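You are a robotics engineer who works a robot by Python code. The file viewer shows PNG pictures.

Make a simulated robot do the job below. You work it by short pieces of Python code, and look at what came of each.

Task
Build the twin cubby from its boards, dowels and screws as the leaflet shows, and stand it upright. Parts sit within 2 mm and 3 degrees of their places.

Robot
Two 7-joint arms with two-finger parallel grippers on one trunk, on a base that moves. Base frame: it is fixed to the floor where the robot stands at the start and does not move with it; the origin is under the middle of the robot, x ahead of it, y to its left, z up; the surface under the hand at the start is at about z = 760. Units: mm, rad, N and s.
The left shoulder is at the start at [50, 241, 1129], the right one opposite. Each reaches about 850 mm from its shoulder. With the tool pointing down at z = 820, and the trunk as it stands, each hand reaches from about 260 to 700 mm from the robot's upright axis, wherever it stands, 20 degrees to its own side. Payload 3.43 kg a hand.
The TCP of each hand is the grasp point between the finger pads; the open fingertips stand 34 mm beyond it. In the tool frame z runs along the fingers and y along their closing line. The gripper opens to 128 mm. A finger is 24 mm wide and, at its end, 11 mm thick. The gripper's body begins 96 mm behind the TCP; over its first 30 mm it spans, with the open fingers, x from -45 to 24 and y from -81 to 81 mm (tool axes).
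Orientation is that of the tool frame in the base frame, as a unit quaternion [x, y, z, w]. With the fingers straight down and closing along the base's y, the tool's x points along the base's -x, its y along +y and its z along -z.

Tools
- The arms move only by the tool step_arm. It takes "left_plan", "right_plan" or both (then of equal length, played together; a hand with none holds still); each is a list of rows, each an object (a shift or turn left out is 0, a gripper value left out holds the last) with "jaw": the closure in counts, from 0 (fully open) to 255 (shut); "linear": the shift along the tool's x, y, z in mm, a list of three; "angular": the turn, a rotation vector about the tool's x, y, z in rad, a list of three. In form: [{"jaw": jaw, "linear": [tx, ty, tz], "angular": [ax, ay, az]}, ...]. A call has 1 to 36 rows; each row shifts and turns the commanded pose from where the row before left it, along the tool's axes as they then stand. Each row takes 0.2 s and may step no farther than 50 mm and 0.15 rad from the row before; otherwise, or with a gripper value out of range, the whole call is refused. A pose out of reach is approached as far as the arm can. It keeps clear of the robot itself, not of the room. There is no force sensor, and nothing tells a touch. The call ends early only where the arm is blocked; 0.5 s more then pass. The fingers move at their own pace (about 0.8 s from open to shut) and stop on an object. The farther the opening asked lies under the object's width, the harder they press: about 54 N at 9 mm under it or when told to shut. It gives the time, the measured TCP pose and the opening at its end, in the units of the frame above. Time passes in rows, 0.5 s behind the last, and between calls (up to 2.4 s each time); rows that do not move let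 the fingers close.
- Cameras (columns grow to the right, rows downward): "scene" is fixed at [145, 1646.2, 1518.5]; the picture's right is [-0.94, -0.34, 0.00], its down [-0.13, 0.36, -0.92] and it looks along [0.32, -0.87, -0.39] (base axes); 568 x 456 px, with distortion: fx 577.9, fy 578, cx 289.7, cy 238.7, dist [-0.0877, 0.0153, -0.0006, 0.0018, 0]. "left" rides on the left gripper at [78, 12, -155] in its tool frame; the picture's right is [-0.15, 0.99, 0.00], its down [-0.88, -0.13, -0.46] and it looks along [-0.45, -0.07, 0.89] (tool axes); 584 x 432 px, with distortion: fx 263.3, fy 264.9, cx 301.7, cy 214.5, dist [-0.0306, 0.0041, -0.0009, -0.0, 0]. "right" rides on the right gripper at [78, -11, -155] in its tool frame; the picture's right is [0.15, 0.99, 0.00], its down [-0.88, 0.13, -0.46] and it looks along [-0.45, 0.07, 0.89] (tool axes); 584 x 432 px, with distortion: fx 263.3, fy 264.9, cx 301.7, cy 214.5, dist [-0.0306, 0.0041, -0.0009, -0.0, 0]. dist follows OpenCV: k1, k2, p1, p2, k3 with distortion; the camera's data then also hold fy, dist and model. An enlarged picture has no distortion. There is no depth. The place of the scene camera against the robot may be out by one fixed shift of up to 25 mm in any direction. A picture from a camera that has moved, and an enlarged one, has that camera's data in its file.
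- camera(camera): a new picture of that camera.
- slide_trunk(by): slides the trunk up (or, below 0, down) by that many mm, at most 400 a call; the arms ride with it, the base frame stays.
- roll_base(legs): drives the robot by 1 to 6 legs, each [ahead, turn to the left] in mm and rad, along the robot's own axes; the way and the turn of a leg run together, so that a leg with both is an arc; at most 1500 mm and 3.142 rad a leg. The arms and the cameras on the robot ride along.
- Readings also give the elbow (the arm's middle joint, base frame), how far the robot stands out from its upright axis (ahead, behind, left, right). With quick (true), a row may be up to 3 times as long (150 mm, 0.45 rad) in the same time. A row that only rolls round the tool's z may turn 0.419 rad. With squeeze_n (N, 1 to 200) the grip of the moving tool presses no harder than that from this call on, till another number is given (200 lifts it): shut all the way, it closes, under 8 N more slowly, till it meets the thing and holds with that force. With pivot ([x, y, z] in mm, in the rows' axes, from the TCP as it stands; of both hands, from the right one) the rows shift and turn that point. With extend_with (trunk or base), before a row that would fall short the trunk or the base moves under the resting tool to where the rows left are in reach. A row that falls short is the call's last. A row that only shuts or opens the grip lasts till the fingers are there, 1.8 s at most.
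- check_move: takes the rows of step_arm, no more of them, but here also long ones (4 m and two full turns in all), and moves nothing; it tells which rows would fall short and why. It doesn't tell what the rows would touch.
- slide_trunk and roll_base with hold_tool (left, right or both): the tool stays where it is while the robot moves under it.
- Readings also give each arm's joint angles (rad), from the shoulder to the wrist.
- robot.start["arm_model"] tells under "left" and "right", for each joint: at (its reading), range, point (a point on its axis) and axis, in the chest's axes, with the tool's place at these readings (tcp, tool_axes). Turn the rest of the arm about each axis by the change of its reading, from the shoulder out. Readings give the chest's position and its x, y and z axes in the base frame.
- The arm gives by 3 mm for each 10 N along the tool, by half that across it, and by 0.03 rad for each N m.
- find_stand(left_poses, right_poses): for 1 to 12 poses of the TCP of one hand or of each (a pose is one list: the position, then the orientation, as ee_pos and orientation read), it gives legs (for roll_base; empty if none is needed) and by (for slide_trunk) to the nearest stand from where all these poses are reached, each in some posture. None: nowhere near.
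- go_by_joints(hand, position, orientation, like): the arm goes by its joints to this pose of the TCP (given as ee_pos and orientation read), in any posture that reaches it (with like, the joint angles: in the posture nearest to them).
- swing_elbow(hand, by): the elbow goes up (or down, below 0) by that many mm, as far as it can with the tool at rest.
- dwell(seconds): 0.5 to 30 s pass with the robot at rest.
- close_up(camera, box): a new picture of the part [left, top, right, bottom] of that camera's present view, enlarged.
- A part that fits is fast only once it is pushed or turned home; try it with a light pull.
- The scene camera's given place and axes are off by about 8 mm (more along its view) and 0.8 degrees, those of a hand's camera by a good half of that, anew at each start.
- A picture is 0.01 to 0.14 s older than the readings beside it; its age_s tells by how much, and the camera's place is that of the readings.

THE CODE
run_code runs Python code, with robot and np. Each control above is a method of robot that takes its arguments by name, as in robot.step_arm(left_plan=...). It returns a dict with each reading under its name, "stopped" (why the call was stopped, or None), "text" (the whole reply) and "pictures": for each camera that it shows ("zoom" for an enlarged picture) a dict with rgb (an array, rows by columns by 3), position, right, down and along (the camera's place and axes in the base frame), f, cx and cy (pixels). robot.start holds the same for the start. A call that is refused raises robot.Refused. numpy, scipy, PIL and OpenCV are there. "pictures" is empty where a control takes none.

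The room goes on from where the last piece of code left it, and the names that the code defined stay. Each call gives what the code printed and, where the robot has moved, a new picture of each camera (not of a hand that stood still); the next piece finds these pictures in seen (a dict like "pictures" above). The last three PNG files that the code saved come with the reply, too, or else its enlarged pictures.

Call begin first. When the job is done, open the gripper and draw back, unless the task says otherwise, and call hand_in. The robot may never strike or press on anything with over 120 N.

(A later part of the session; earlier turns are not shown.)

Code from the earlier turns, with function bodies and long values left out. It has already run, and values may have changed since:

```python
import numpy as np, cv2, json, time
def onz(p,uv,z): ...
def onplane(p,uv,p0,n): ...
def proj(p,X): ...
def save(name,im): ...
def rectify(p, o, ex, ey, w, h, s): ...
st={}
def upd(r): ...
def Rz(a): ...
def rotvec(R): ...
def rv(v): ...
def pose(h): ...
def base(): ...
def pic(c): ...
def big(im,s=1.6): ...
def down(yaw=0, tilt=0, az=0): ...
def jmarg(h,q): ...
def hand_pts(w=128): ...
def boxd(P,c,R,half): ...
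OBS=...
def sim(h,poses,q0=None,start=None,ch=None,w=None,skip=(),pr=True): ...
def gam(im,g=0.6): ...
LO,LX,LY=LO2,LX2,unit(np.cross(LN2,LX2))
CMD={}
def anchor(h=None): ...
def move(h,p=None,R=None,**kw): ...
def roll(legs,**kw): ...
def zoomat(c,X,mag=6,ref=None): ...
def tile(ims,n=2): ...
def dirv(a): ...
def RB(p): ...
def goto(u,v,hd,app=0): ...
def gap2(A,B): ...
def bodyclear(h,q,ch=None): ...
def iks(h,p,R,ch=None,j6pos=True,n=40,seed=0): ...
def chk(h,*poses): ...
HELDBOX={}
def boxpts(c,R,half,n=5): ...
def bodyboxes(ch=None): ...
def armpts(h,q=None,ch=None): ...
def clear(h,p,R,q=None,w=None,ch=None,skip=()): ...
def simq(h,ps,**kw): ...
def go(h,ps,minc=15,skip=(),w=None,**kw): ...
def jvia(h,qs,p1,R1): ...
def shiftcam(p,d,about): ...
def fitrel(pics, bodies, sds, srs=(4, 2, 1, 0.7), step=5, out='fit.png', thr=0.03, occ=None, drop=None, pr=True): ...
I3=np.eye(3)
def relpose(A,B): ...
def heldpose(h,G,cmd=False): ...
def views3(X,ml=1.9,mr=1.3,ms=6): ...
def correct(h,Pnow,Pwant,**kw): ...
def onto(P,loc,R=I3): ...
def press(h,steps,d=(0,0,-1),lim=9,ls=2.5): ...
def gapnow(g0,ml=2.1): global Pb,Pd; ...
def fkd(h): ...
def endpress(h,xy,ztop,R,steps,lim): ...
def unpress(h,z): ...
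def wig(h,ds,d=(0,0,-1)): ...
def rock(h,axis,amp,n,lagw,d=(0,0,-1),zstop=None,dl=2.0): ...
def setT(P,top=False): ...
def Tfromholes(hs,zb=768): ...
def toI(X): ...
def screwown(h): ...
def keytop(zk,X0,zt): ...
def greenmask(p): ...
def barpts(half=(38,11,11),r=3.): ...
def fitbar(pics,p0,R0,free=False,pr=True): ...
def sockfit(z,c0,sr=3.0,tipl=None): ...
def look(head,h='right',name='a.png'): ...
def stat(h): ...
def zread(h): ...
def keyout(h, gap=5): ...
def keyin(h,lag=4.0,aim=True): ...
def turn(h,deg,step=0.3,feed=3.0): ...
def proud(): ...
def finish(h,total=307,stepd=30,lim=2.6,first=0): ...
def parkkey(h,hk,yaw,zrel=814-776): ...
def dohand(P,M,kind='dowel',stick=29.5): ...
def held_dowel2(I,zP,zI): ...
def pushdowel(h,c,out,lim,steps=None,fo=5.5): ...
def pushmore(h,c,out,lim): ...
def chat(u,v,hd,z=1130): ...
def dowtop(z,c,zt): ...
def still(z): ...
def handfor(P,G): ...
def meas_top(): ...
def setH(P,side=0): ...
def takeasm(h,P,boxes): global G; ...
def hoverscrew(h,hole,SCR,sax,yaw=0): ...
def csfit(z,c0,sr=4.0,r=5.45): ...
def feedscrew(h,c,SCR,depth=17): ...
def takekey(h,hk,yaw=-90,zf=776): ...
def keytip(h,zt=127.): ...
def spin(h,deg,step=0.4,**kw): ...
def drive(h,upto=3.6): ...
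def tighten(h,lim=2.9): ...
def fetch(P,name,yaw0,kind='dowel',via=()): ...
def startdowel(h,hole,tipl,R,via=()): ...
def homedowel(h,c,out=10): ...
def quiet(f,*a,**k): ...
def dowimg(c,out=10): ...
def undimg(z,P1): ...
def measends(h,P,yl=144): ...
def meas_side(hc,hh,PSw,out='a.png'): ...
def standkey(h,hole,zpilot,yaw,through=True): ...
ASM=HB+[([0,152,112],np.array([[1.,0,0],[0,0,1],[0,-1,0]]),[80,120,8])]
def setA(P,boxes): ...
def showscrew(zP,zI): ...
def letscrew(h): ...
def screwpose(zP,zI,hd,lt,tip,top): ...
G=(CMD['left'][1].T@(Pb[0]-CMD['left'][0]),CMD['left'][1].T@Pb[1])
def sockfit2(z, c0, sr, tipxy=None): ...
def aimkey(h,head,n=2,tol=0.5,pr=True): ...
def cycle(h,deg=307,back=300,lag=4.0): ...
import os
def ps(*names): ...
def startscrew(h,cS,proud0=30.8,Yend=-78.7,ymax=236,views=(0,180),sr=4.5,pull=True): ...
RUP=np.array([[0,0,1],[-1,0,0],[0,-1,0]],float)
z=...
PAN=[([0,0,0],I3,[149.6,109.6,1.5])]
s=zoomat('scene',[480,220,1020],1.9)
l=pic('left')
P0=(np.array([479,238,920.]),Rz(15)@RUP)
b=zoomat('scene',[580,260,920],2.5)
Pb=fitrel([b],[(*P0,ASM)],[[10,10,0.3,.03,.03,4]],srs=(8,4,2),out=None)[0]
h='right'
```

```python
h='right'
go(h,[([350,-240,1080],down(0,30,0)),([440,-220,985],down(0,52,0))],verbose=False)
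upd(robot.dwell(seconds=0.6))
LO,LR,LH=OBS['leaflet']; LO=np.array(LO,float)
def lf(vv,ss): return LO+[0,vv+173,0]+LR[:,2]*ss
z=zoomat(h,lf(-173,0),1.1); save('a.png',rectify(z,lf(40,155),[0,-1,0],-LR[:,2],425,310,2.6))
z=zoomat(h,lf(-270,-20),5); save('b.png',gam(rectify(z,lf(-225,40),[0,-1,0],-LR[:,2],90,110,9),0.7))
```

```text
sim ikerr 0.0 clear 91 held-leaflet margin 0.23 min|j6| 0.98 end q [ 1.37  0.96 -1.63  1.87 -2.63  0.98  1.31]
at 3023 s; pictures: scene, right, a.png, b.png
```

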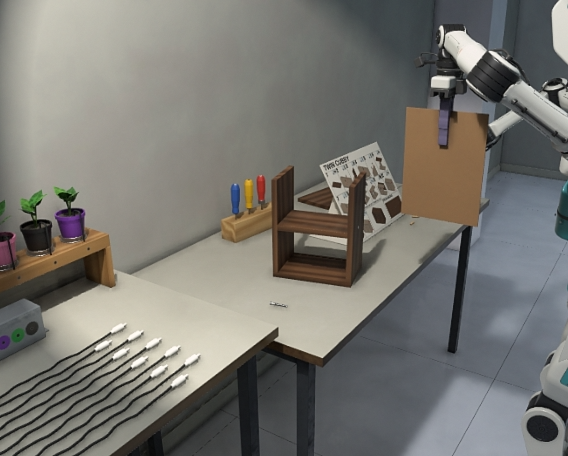

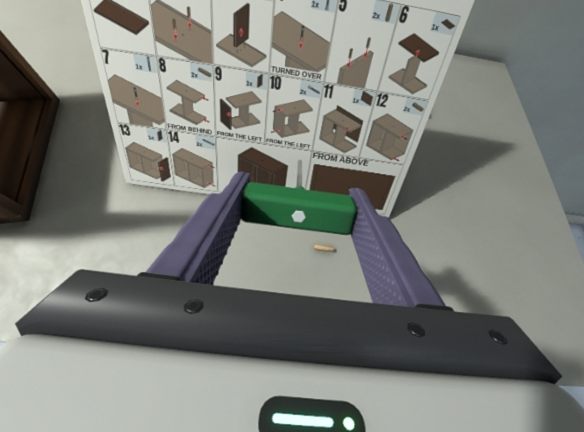

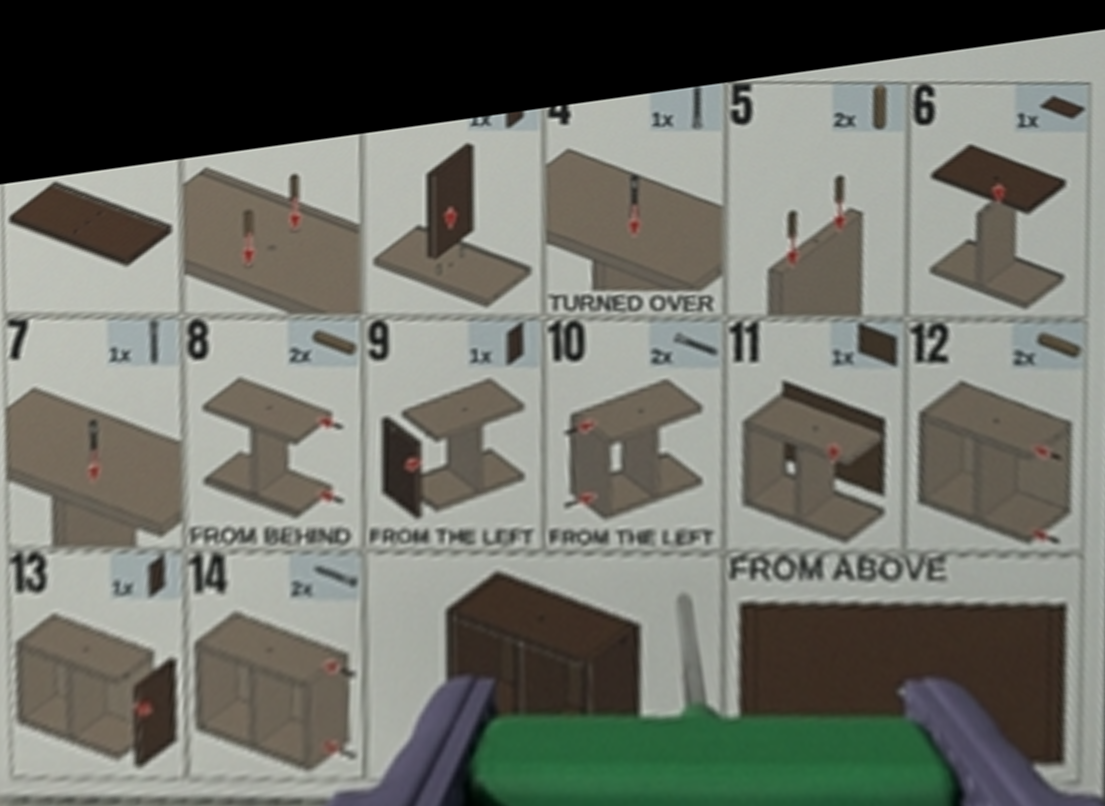

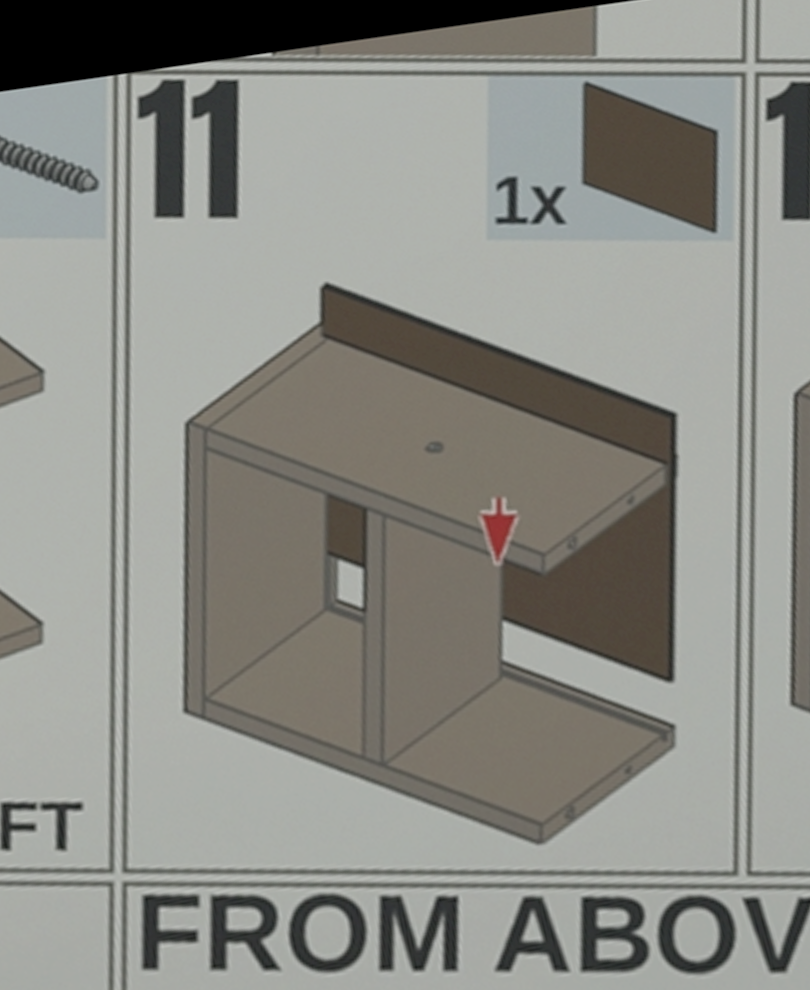

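```python
h='right'
ims=[]
z=zoomat(h,lf(-288,22),6); ims.append(gam(rectify(z,lf(-268,38),[0,-1,0],-LR[:,2],44,32,13),0.6))
z=zoomat(h,lf(-340,-20),6); ims.append(gam(rectify(z,lf(-305,10),[0,-1,0],-LR[:,2],80,58,7.15),0.6))
go(h,[([450,-130,1030],down(0,58,0))],verbose=False); upd(robot.dwell(seconds=0.6))
z=zoomat(h,lf(-173,30),1.1); save('a.png',rectify(z,lf(40,160),[0,-1,0],-LR[:,2],425,320,2.6))
go(h,[([440,-150,960],down(0,45,0))],verbose=False); upd(robot.dwell(seconds=0.6))
z=zoomat(h,lf(-170,-105),4); ims.append(gam(rectify(z,lf(-105,-58),[0,-1,0],-LR[:,2],130,95,4.4),0.55))
z=zoomat(h,lf(-30,-105),3); ims.append(gam(rectify(z,lf(35,-58),[0,-1,0],-LR[:,2],130,95,4.4),0.55))
save('b.png',tile([i[:416,:570] for i in ims]))
```

```text
sim ikerr 0.0 clear 96 held-leaflet margin 0.17 min|j6| 1.14 end q [ 1.57  0.72 -1.79  1.88 -2.69  1.14  1.55]
sim ikerr 0.0 clear 81 held-leaflet margin 0.40 min|j6| 1.00 end q [ 1.6   0.7  -1.92  1.77 -2.46  1.    1.48]
at 3026 s; pictures: scene, right, a.png, b.png
```

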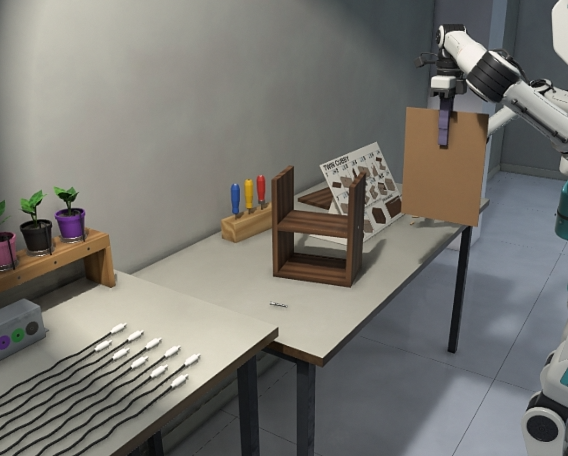

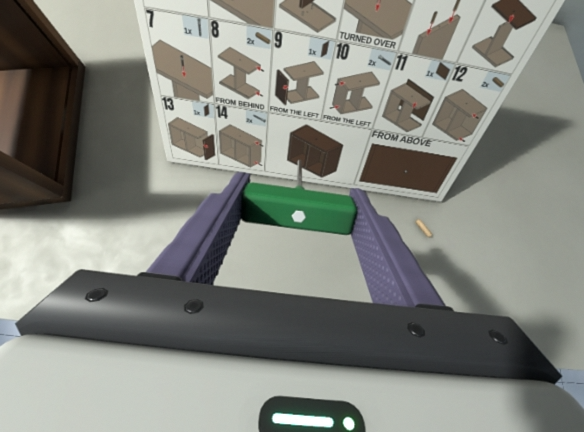

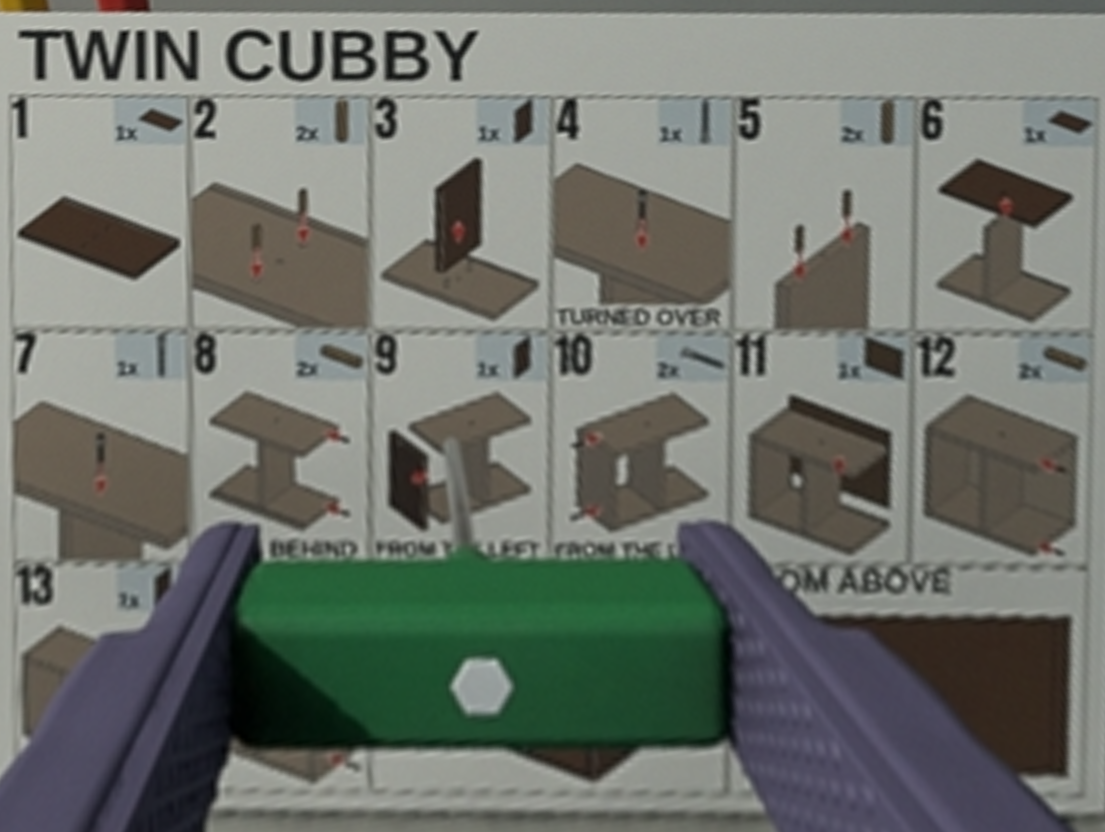

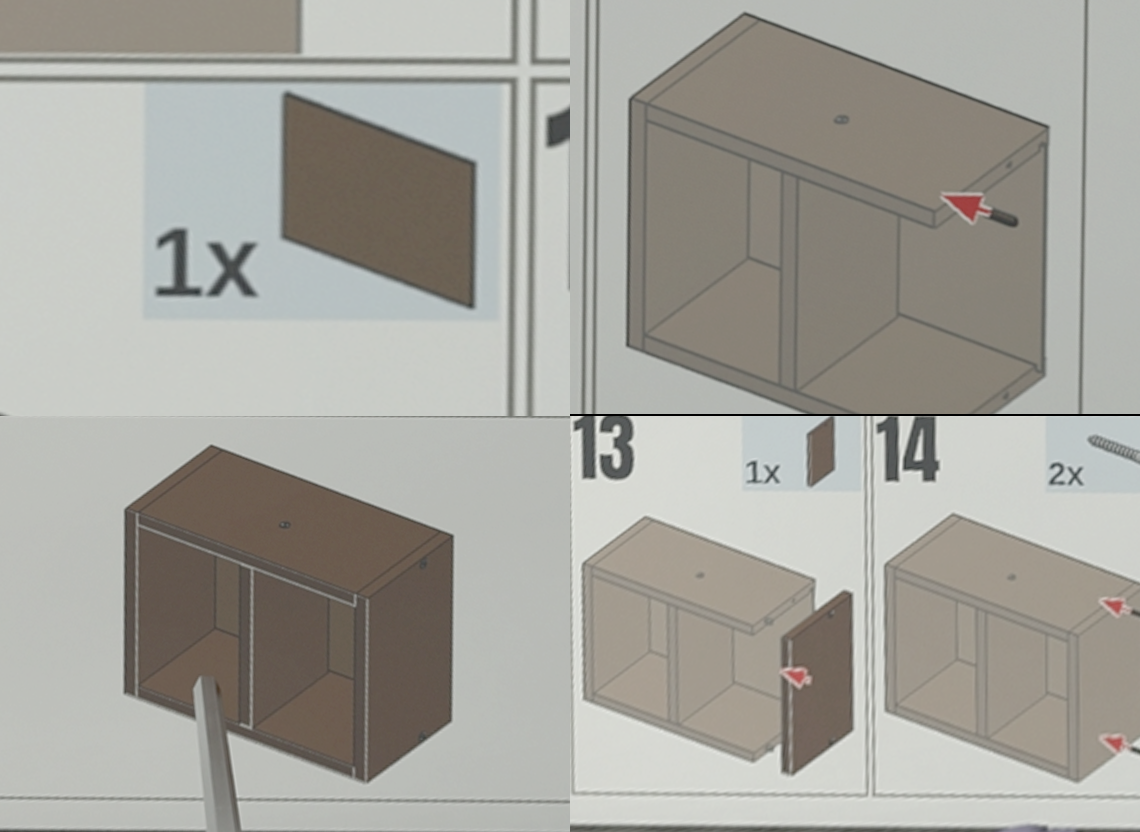

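```python
code='''
def legclear(legs):
    # least gap of hands, arms and loads to the obstacles while the base drives these legs
    b=base().copy(); b0=b.copy(); best=(1e9,''); pts={}
    for h in ('left','right'):
        p,R=pose(h); Q=[hand_pts(st[h+'_gripper_width'])@R.T+p]+[boxpts(p+R@c,R@Rb,hf) for c,Rb,hf in HELDBOX.get(h,[])]
        pts[h]=(np.concatenate(Q),0); pts[h+' arm']=(armpts(h),55)
    for d,t in legs:
        n=max(1,int(max(abs(d)/15,abs(t)/2)))
        for k in range(n):
            b[:2]+=d/n*dirv(b[2]+t/n/2)[:2]; b[2]+=t/n
            for nm,(Q,r) in pts.items():
                X=(Q-[b0[0],b0[1],0])@Rz(b[2]-b0[2]).T+[b[0],b[1],0]
                for kk,o in OBS.items(): best=min(best,(float(boxd(X,*o).min()-r),nm+'-'+kk))
    return best
_roll0=roll if '_roll0' not in globals() else _roll0
def roll(legs,minc=10,**kw):
    if 'hold_tool' not in kw:
        c=legclear(legs)
        if c[0]<minc: raise RuntimeError('drive not clear: %s'%(c,))
    return _roll0(legs,**kw)
'''
open('/workdir/lib34.py','w').write(code); exec(code)
print(legclear([[150,0]]), legclear([[-50,0]]))
go('right',[([380,-230,1130],down(0,15,0)),([300,-280,1220],down(0))],verbose=False)
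ywA=16.2; tp=onto(Pb,[69.5,0,112])[0]; print(tp)
for b in [(140,0,10),(140,60,0),(120,100,0),(140,120,-10),(100,40,5),(140,-60,16)]:
    ch=chat(*b,1225); out=[]
    for z in (1325,1015):
        s=iks('left',np.r_[tp[:2],z],down(ywA),ch,n=8)
        out.append('none' if not s else 'm %.2f q %s'%(jmarg('left',s[0][1]).min(),s[0][1].round(1)))
    print(b,out)
```

```text
(-7.380531395256999, 'left-bottom') (94.3612211866522, 'right-leaflet')
sim ikerr 0.0 clear 112 held-leaflet margin 0.05 min|j6| 1.53 end q [ 2.12  0.85 -1.65  1.41 -1.26  1.95  0.63]
[600.96 199.2  920.01]
(140, 0, 10) ['m 0.18 q [ 2.5  0.1 -2.3  0.9 -0.6  1.8  0.7]', 'm 0.37 q [ 1.6  0.5 -1.5  1.6 -1.6  1.6  1.2]']
(140, 60, 0) ['m 0.22 q [ 2.6  0.2 -2.3  1.1 -0.6  1.8  0.9]', 'm 0.33 q [ 1.5  0.6 -1.5  1.7 -1.6  1.7  1.4]']
(120, 100, 0) ['m 0.20 q [ 2.5  0.1 -2.3  0.9 -0.5  1.8  0.9]', 'm 0.37 q [ 1.6  0.5 -1.5  1.6 -1.6  1.6  1.4]']
(140, 120, -10) ['m 0.22 q [ 2.6  0.3 -2.2  1.2 -0.6  1.8  1.1]', 'm 0.31 q [ 1.5  0.7 -1.4  1.8 -1.6  1.7  1.6]']
(100, 40, 5) ['m 0.13 q [ 2.4  0.  -2.3  0.7 -0.5  1.9  0.7]', 'm 0.38 q [ 1.6  0.5 -1.5  1.5 -1.5  1.6  1.2]']
(140, -60, 16) ['m 0.03 q [ 2.3  0.1 -1.9  0.7 -0.9  2.   0.6]', 'm 0.38 q [ 1.6  0.5 -1.5  1.5 -1.5  1.6  1. ]']
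at 3028 s; pictures: scene, right
```

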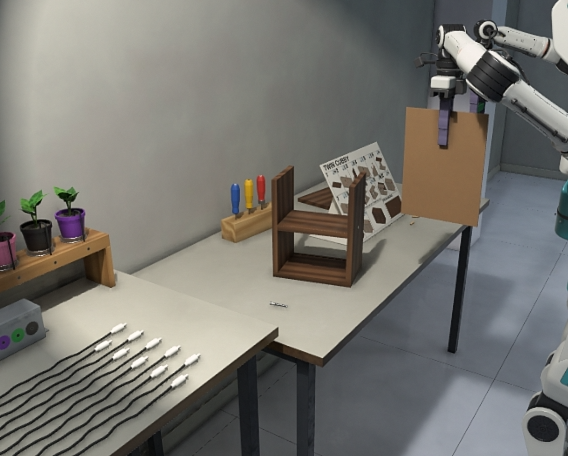

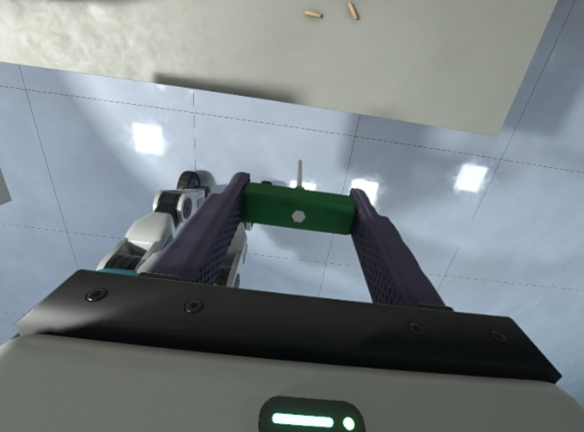

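```python
h='left'
tgt=[(RB([440,120,1280]),down(base()[2]+8)),(RB([450,110,1335]),down(base()[2]+16))]
sim(h,tgt,w=3); print(chk(h,*tgt))
```

```text
0 [ 256.  160. 1280.] ikerr 0.0 clear 113 held-bottom q [ 2.3   0.41 -1.71  1.34 -0.95  1.87  1.12] elb [  80.  382. 1417.]
1 [ 266.  150. 1335.] ikerr 0.0 clear 108 held-arm q [ 2.37  0.28 -1.75  1.06 -0.9   1.98  1.14] elb [  74.  341. 1441.]
every row is in reach
at 3028 s; pictures: scene
```

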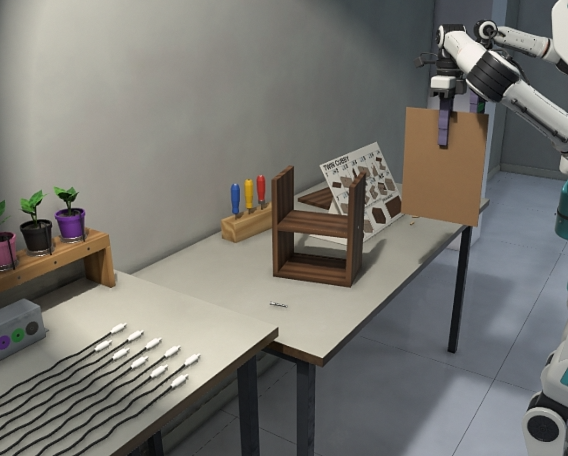

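```python
h='left'
go(h,tgt,w=3,verbose=False)
r=upd(robot.swing_elbow(hand='left',by=50)); print(st['left_joint angles'],r.get('stopped')); anchor(h)
upd(robot.dwell(seconds=0.6))
Pi=heldpose(h,G); print(Pi)
zs=zoomat('scene',Pi[0],3.0); zl=zoomat('left',Pi[0]+[0,0,0],1.5)
Pn=fitrel([zs,zl],[(*Pi,PAN)],[[5,1,5,1,3,1]],srs=(8,4,2,1),out='b.png')[0]; print(relpose(Pi,Pn))
print([onto(Pn,[149.6,s*109.6,0])[0] for s in (-1,1)])
```

```text
sim ikerr 0.0 clear 108 held-arm margin 0.03 min|j6| 1.87 end q [ 2.37  0.28 -1.75  1.06 -0.9   1.98  1.14]
left at [ 262.11  147.82 1334.5 ] err [4.36 2.05 0.5 ] [-0.14  0.08  0.42] w 2.4 t 3029.5
[2.698, 0.098, -2.457, 1.086, -0.353, 1.747, 0.829] None
(array([ 264.4 ,  149.89, 1239.9 ]), array([[ 0.  ,  0.96,  0.29],
       [-0.  ,  0.29, -0.96],
       [-1.  ,  0.  ,  0.  ]]))
fitrel n [235, 32] inl 0.98 cams [[1.6, 1.7, 0.7], [-0.0, 0.1, 0.0]]
(array([0.64, 0.86, 0.51]), array([0.02, 0.16, 0.11]))
[array([ 160.78,  118.28, 1089.37]), array([ 370.53,  181.93, 1089.96])]
at 3031 s; pictures: scene, left, b.png
```

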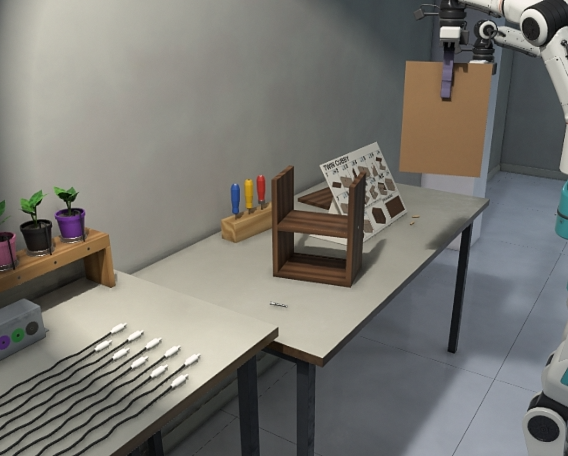

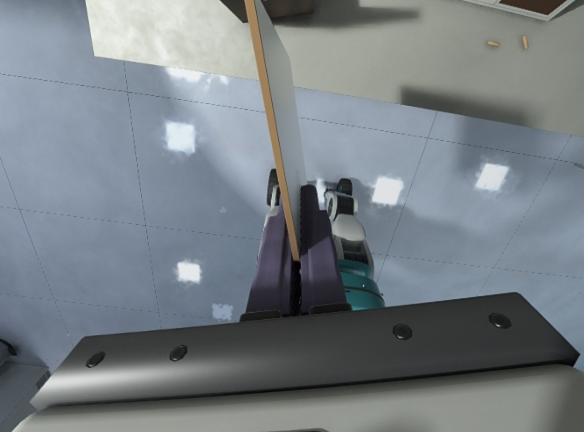

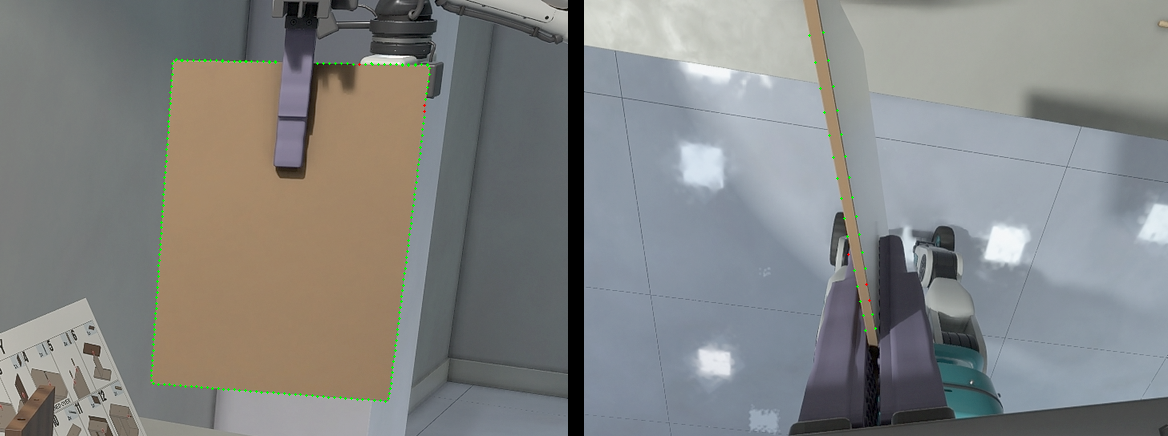

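```python
h='left'
G=(pose(h)[1].T@(Pn[0]-pose(h)[0]),pose(h)[1].T@Pn[1])
goto(122,78,0)
upd(robot.dwell(seconds=0.6)); print(pose(h)[0],pose('right')[0])
a=pic('left'); b=zoomat('scene',onto(Pb,[0,0,112])[0]+[0,0,130],1.7)
Pi=heldpose(h,G)
Pb,Pn=fitrel([a,b],[(*Pb,ASM),(*Pi,PAN)],[[4,4,0.3,.03,.03,2],[1,1,1,.2,.2,.2]],srs=(5,3,1.5),out='b.png'); print(Pb[0],np.degrees(rotvec(Pb[1]@RUP.T)),relpose(Pi,Pn)); setA(Pb,ASM)
```

```text
base [-183.1    28.87    8.63] None
base [119.79  74.6    8.28] None
base [121.71  77.15   0.21] None
[ 570.54  190.84 1334.7 ] [ 603.25 -239.52 1221.7 ]
fitrel n [432, 981] inl 0.92 cams [[0.5, 0.1, -0.1], [5.4, 5.1, -7.7]]
[469.39 234.54 919.91] [ 0.01 -0.   15.81] (array([-1.44, -0.55,  0.03]), array([-0.07, -0.16, -0.19]))
at 3040 s; pictures: scene, right, left, b.png
```

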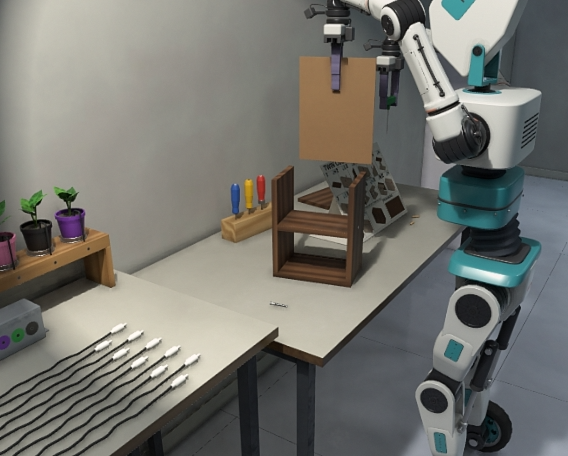

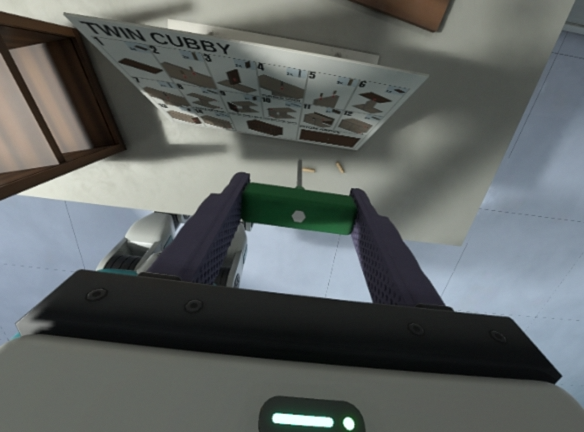

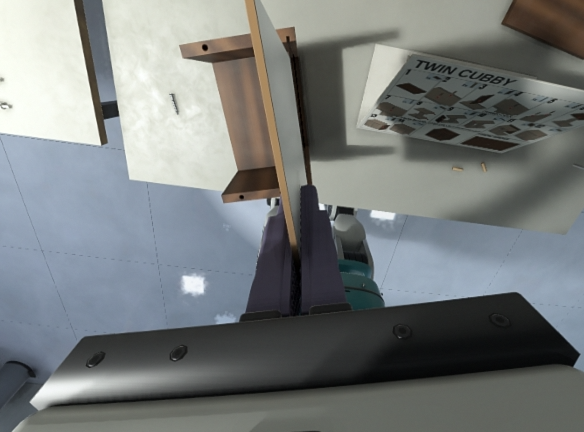

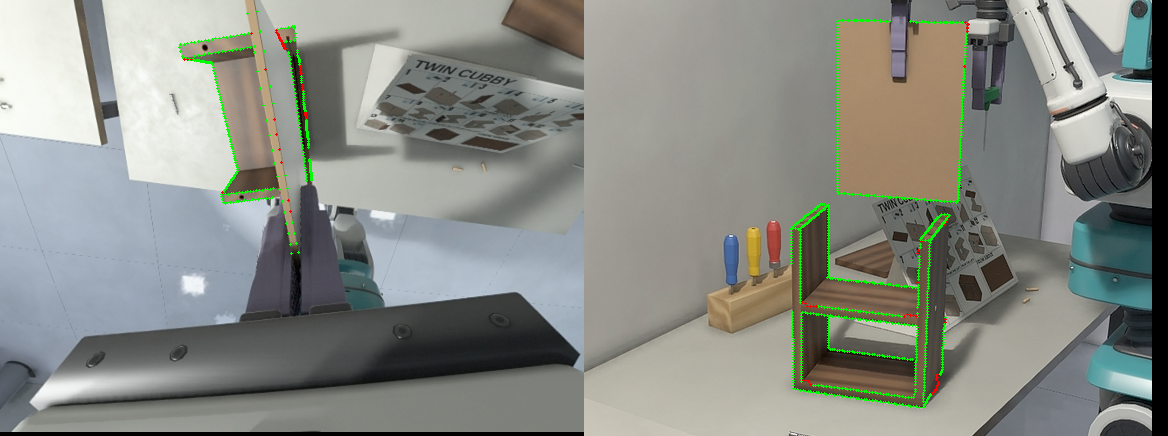

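```python
ywA=np.degrees(rotvec(Pb[1]@RUP.T))[2]
mN=onto(Pb,[69.5,-144,2])[0]; mF=onto(Pb,[69.5,-144,222])[0]; print(mN,mF)
ps('lookpose')
def campose(h,C,R): return np.array(C,float)-R@np.array([78,-11 if h=='right' else 12,-155])
for yw,t,az_,C in [(106,0,0,[400,125,1300]),(106,15,40,[385,120,1290]),(90,20,30,[380,118,1280]),(60,20,16,[380,118,1290])]:
    R=down(yw,t,az_); p=campose('right',C,R)
    Rc=R@np.array([[0.15,0.99,0],[-0.88,0.13,-0.46],[-0.45,0.07,0.89]]).T
    uv=[(Rc.T@(X-C)) for X in (mN,mF)]; print(yw,t,p,[(round(302+263*u[0]/u[2]),round(214+265*u[1]/u[2])) for u in uv])
    sim('right',[([480,-100,1220],down(50)),(p,R)])
```

```text
[ 490.25  168.19 1063.9 ] [ 701.92  228.13 1063.92]
# lib 5
106 0 [ 432.07   53.05 1145.  ] [(428, 74), (673, 118)]
0 [ 480. -100. 1220.] ikerr 0.0 clear 93 other hand q [ 2.2   0.76 -1.56  1.89 -0.98  1.83  0.35] elb [ 365. -364. 1368.]
1 [ 432.   53. 1145.] ikerr 0.0 clear 65 other hand q [ 2.05  0.33 -1.52  1.96 -1.07  1.59 -0.2 ] elb [ 437. -247. 1367.]
106 15 [ 448.37   74.32 1134.67] [(366, 99), (544, 130)]
0 [ 480. -100. 1220.] ikerr 0.0 clear 93 other hand q [ 2.2   0.76 -1.56  1.89 -0.98  1.83  0.35] elb [ 365. -364. 1368.]
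1 [ 448.   74. 1135.] ikerr 0.0 clear 56 held-bottom q [ 2.03  0.39 -1.5   2.12 -1.31  1.42 -0.09] elb [ 435. -264. 1359.]
90 20 [ 438.45   67.4  1124.27] [(352, 72), (542, 47)]
0 [ 480. -100. 1220.] ikerr 0.0 clear 93 other hand q [ 2.2   0.76 -1.56  1.89 -0.98  1.83  0.35] elb [ 365. -364. 1368.]
1 [ 438.   67. 1124.] ikerr 0.0 clear 63 held-bottom q [ 2.07  0.4  -1.53  2.25 -1.41  1.38  0.31] elb [ 430. -267. 1368.]
60 20 [ 404.3    60.37 1127.77] [(324, 26), (520, -141)]
0 [ 480. -100. 1220.] ikerr 0.0 clear 93 other hand q [ 2.2   0.76 -1.56  1.89 -0.98  1.83  0.35] elb [ 365. -364. 1368.]
1 [ 404.   60. 1128.] ikerr 0.0 clear 87 other hand q [ 2.19  0.32 -1.53  2.31 -1.32  1.4   0.95] elb [ 416. -244. 1402.]
(z)
at 3040 s; pictures: none, as the robot has not moved
```

```python
R=down(108,20,28); pO=campose('right',[385,122,1290],R)
go('right',[([480,-100,1220],down(50)),(pO,R)],verbose=False)
# panel frame: x down (=assembly y), y toward the far board (=assembly z), z toward the back (=assembly x)
RPA=np.array([[0,0,1],[1,0,0],[0,1,0]],float)
def panpose(depth,tilt=0,dx=0,dz=0):
    # depth: middle of the lower edge below the board ends
    R=Pb[1]@RPA@Rz(-tilt); e=onto(Pb,[69.5+dx,-144+depth,112+dz])[0]; return e-R[:,0]*149.6,R
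Pw=panpose(-14,2); print([onto(Pw,[149.6,s*109.6,0])[0] for s in (-1,1)])
h='left'; go(h,[handfor(Pw,G)],minc=5,ls=10,free=True)
upd(robot.dwell(seconds=0.8))
zN=zoomat('right',mN,6); zF=zoomat('right',mF,6); zL=zoomat('left',mF,6); zS=zoomat('scene',(mN+mF)/2,6)
save('a.png',tile([gam(z['rgb'],0.7)[:432,:568] for z in (zN,zF,zL,zS)]))
```

```text
sim ikerr 0.0 clear 59 held-bottom margin 0.18 min|j6| 1.42 end q [ 2.07  0.38 -1.52  2.12 -1.39  1.42 -0.1 ]
[array([ 490.7 ,  168.31, 1081.72]), array([ 701.47,  228.  , 1074.09])]
sim ikerr 0.0 clear 11 held-top margin 0.16 min|j6| 1.84 end q [ 2.51  0.14 -2.28  0.92 -0.54  1.84  0.84]
left at [ 605.28  200.31 1324.1 ] err [-1.54  0.48 -1.39] [-0.31  0.12  0.08] w 2.4 t 3045.1
at 3046 s; pictures: scene, right, left, a.png
```

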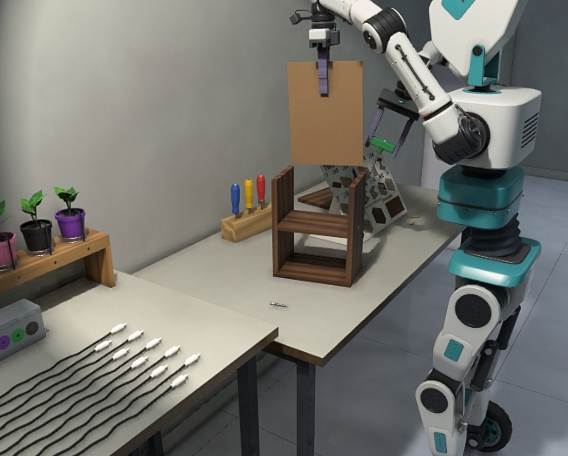

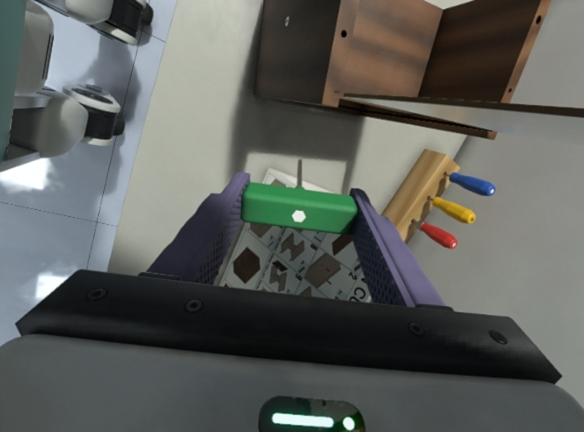

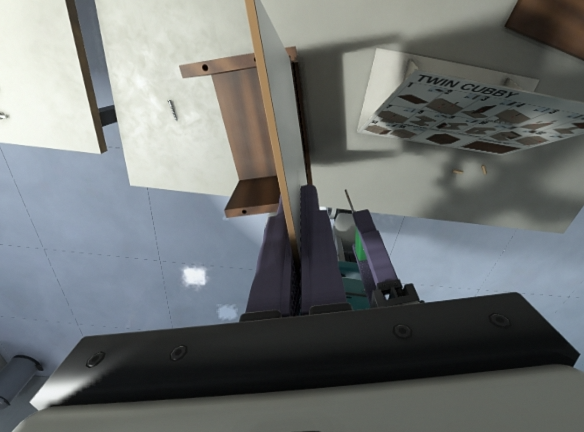

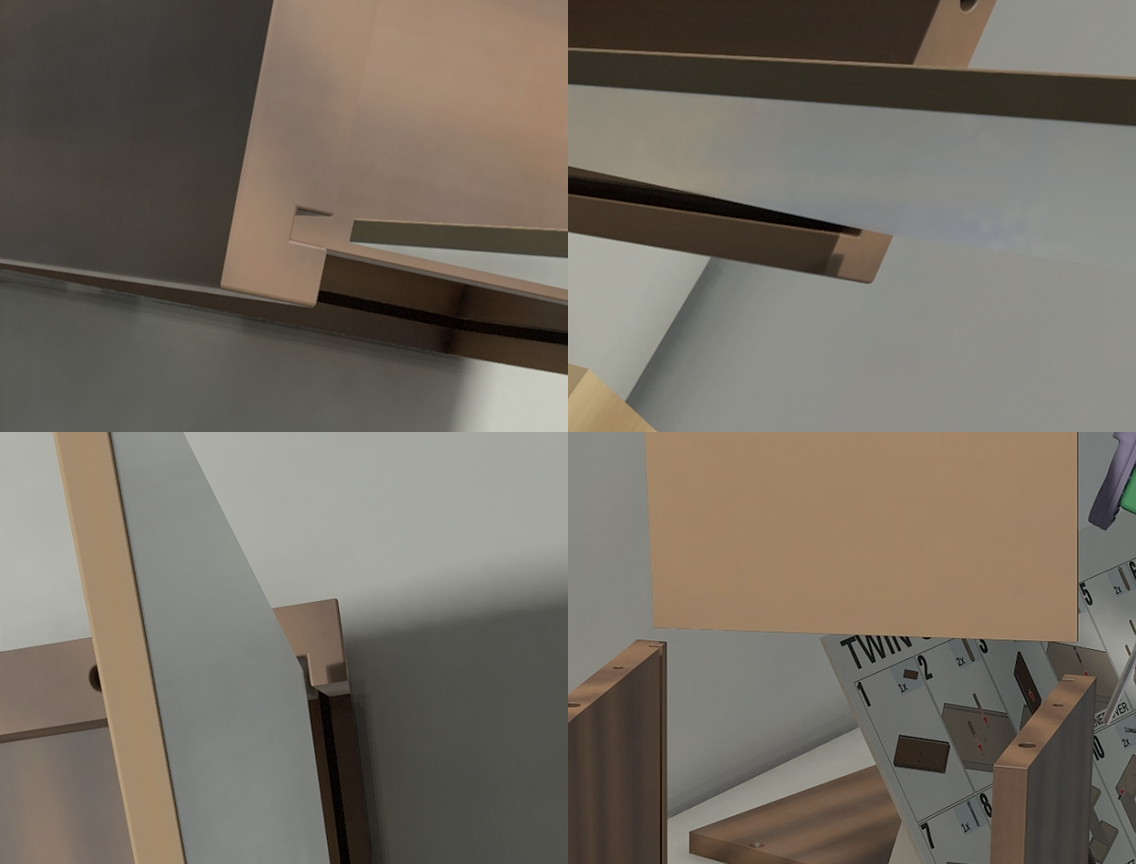

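```python
GX0,GX1=67.4,71.8
def groovedboard(zc,s):
    # s=+1: the inner face looks toward +z
    return [([(-80+GX0)/2,0,zc],I3,[(GX0+80)/2,144,8]),([(GX0+GX1)/2,0,zc-3*s],I3,[(GX1-GX0)/2,144,5]),([(GX1+80)/2,0,zc],I3,[(80-GX1)/2,144,8])]
ASMG=groovedboard(0,1)+groovedboard(224,-1)+[ASM[1],ASM[3]]
loc=lambda X: Pb[1].T@(X-Pb[0])
print('notch N',[loc(onz(zN,u,1064)).round(2) for u in ([297,206],[288,241],[327,249],[334,215])])
print('notch F own',[loc(onz(zL,u,1064)).round(2) for u in ([310,223],[316,253],[338,168],[349,248])])
Pi=heldpose('left',G); cN,cF=[onto(Pi,[149.6,s*109.6,0])[0] for s in (-1,1)]; print('arm says',loc(cN),loc(cF))
print('corner N',[loc(onz(zN,u,cN[2])).round(2) for u in ([354,221],[350,242])])
print('corner F own (back face)',loc(onz(zL,[304,238],cF[2])))
pl=lambda u,x: loc(onplane(zS,u,onto(Pb,[x,0,0])[0],Pb[1][:,0]))
print('scene corners',pl([86,196],68),pl([509,209],68))
ims=[]
for z,X,hw in ((zS,mF,35),(zS,mN,45),(zL,mF,50),(zN,mN,70)):
    u=proj(z,X[None])[0].round().astype(int); im=gam(z['rgb'],0.7)[u[1]-hw:u[1]+hw,u[0]-hw:u[0]+hw]; print(u-hw,560/(2*hw)); ims.append(cv2.resize(im,(560,560),interpolation=cv2.INTER_CUBIC))
save('a.png',tile(ims))
```

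```text
notch N [array([  67.29, -144.1 ,    1.98]), array([  72.05, -144.11,    1.65]), array([  72.02, -144.1 ,    8.23]), array([  67.39, -144.1 ,    8.22])]
notch F own [array([  72.88, -144.08,  221.77]), array([  73.32, -144.08,  215.83]), array([  80.64, -144.08,  231.23]), array([  80.88, -144.08,  215.79])]
arm says [  70.25 -161.85    2.33] [  70.55 -153.21  221.36]
corner N [array([  68.96, -161.85,    2.01]), array([  71.6 , -161.85,    2.08])]
corner F own (back face) [  71.32 -153.21  218.87]
scene corners [  68.   -153.58  217.69] [  68.   -163.9    -1.46]
[ 44 178] 8.0
[456 202] 6.222222222222222
[245 174] 5.6
[224 153] 4.0
at 3046 s; pictures: a.png
```

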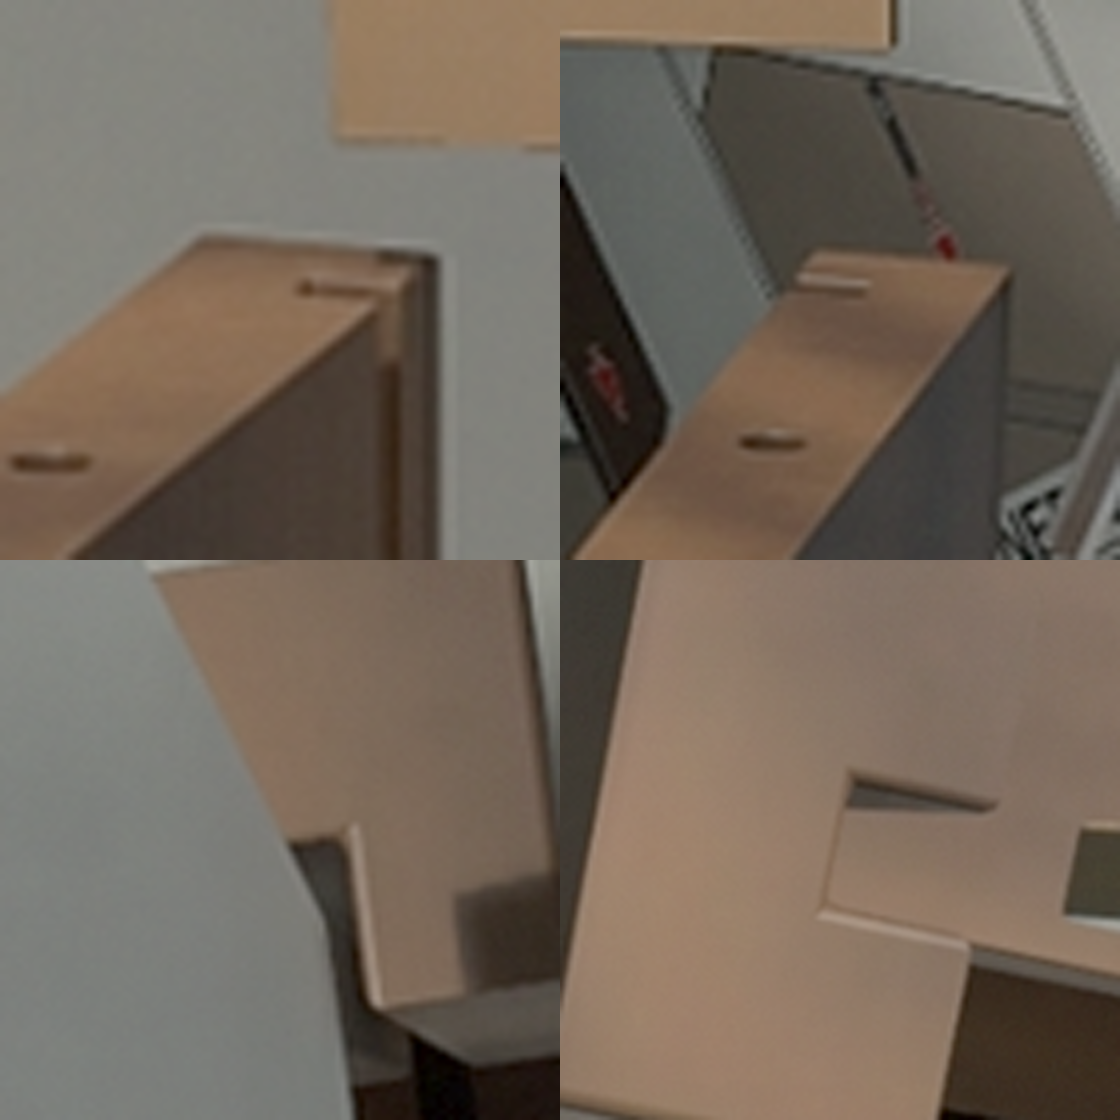

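```python
print('F notch',pl([81.9,214.3],67.4),'corner',pl([85.9,195.5],68))
print('N notch',pl([505.2,248.6],67.4),'corner',pl([509.4,209.4],68.8))
def panmove(dx=0,dy=0,dz=0,yaw=0,tilt=0,lean=0,about=0,ls=3):
    # shift the panel in the piece's axes (x back, y down, z to the far board); turn about a point of its lower edge
    h='left'; Pc=heldpose(h,G,cmd=True); c=onto(Pc,[149.6,about*109.6,0])[0]; A=Pb[1]
    Rd=rv(np.radians(A[:,1]*yaw-A[:,0]*tilt+A[:,2]*lean)); p,R=CMD[h]
    move(h,c+Rd@(p-c)+A@np.array([dx,dy,dz],float),Rd@R,ls=ls,as_=0.01,free=False,verbose=False)
    Pi=heldpose(h,G); Pc=heldpose(h,G,cmd=True)
    print('N',loc(onto(Pi,[149.6,-109.6,0])[0]),'F',loc(onto(Pi,[149.6,109.6,0])[0]),'| cmd N',loc(onto(Pc,[149.6,-109.6,0])[0]),'F',loc(onto(Pc,[149.6,109.6,0])[0]))
def panlook():
    global zN,zF,zL,zS
    upd(robot.dwell(seconds=0.6))
    zN=zoomat('right',mN,6); zF=zoomat('right',mF,6); zL=zoomat('left',mF,6); zS=zoomat('scene',(mN+mF)/2,6); ims=[]
    for z,X,hw in ((zS,mF,35),(zS,mN,35),(zL,mF,50),(zN,mN,70)):
        u=proj(z,X[None])[0].round().astype(int); im=gam(z['rgb'],0.7)[u[1]-hw:u[1]+hw,u[0]-hw:u[0]+hw]; print(u-hw,560/(2*hw),end='; '); ims.append(cv2.resize(im,(560,560),interpolation=cv2.INTER_CUBIC))
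    save('a.png',tile(ims))
panmove(); panmove(dy=6.5,dz=1.0,yaw=0.3); panlook()
```

```text
F notch [  67.4  -143.93  219.78] corner [  68.   -153.84  217.74]
N notch [  67.4  -143.86   -0.49] corner [  68.8  -163.49   -1.51]
N [  69.86 -164.45    1.65] F [  69.72 -155.81  220.68] | cmd N [  69.33 -162.26    3.44] F [  69.45 -154.95  222.52]
N [  69.09 -156.55    2.57] F [  68.94 -147.91  221.6 ] | cmd N [  68.76 -155.76    4.45] F [  70.03 -148.45  223.52]
[ 44 178] 8.0; [466 212] 8.0; [246 170] 5.6; [223 152] 4.0;
at 3049 s; pictures: scene, left, a.png
```

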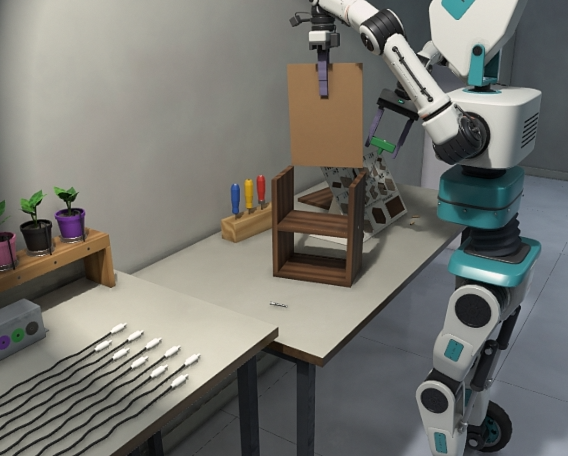

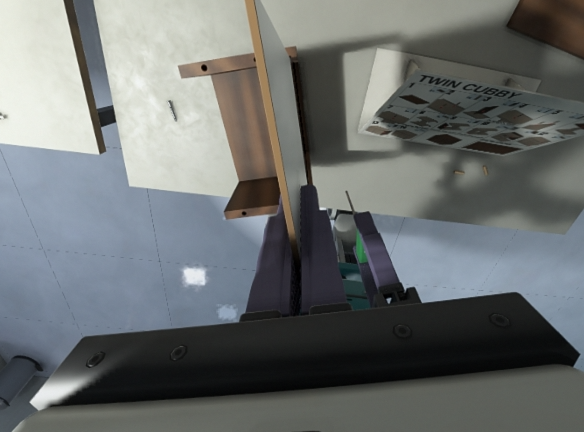

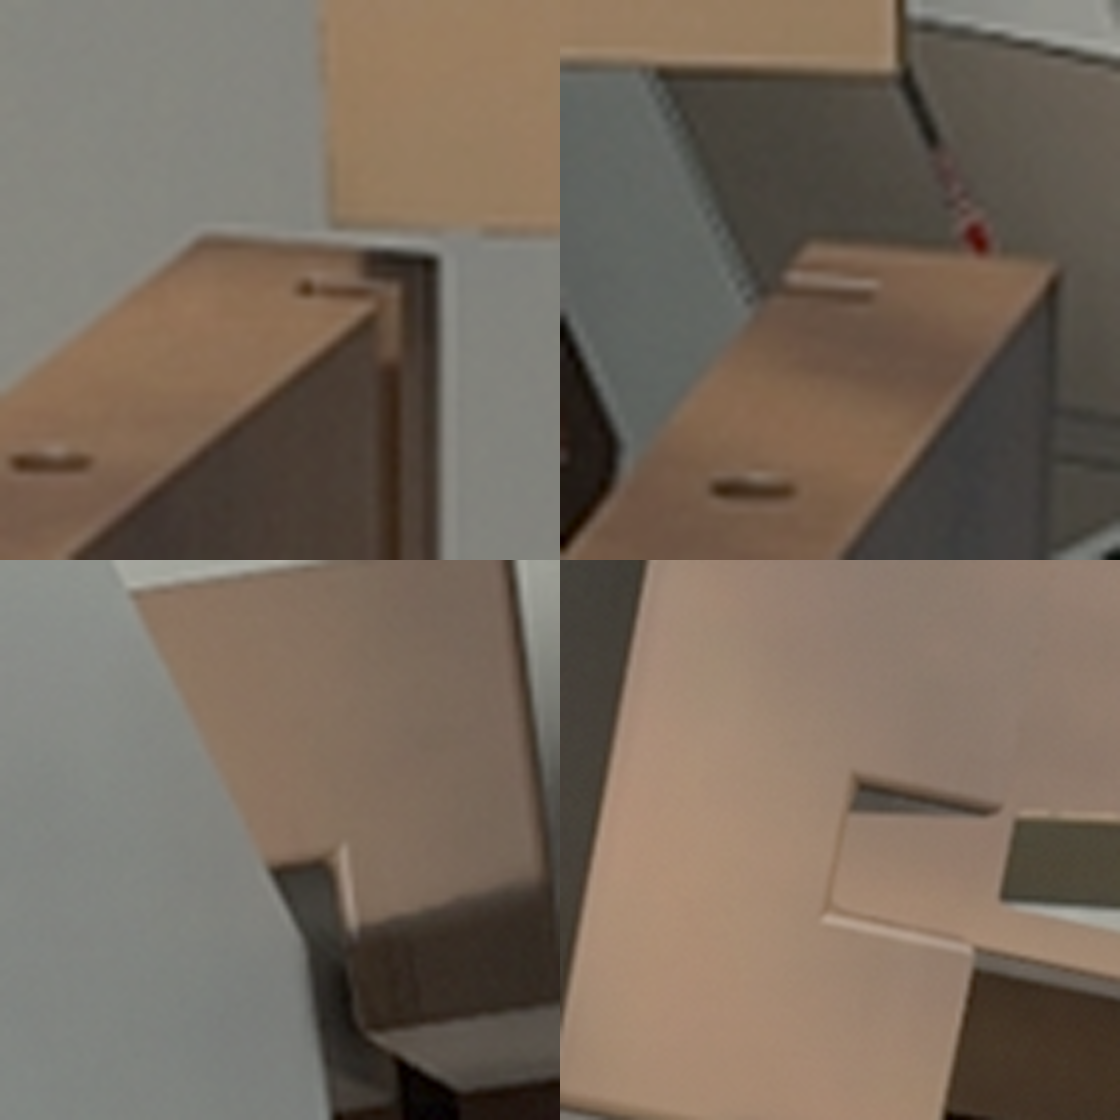

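```python
print('corner N',[loc(onz(zN,u,1064+12.3)).round(2) for u in ([337,216.5],[333,237.75])], 'notch',[loc(onz(zN,u,1064)).round(2) for u in ([223+297/4,152+216/4],[223+266/4,152+354/4])])
panmove(dx=0.7,dy=2.2); panlook()
```

```text
corner N [array([  68.45, -156.4 ,    2.21]), array([  71.17, -156.4 ,    2.28])] notch [array([  67.29, -144.1 ,    2.03]), array([  71.95, -144.1 ,    1.88])]
N [  69.6  -154.05    2.95] F [  69.45 -145.41  221.98] | cmd N [  69.46 -153.56    4.45] F [  70.73 -146.25  223.52]
[ 44 178] 8.0; [466 212] 8.0; [247 171] 5.6; [224 152] 4.0;
at 3050 s; pictures: scene, a.png
```

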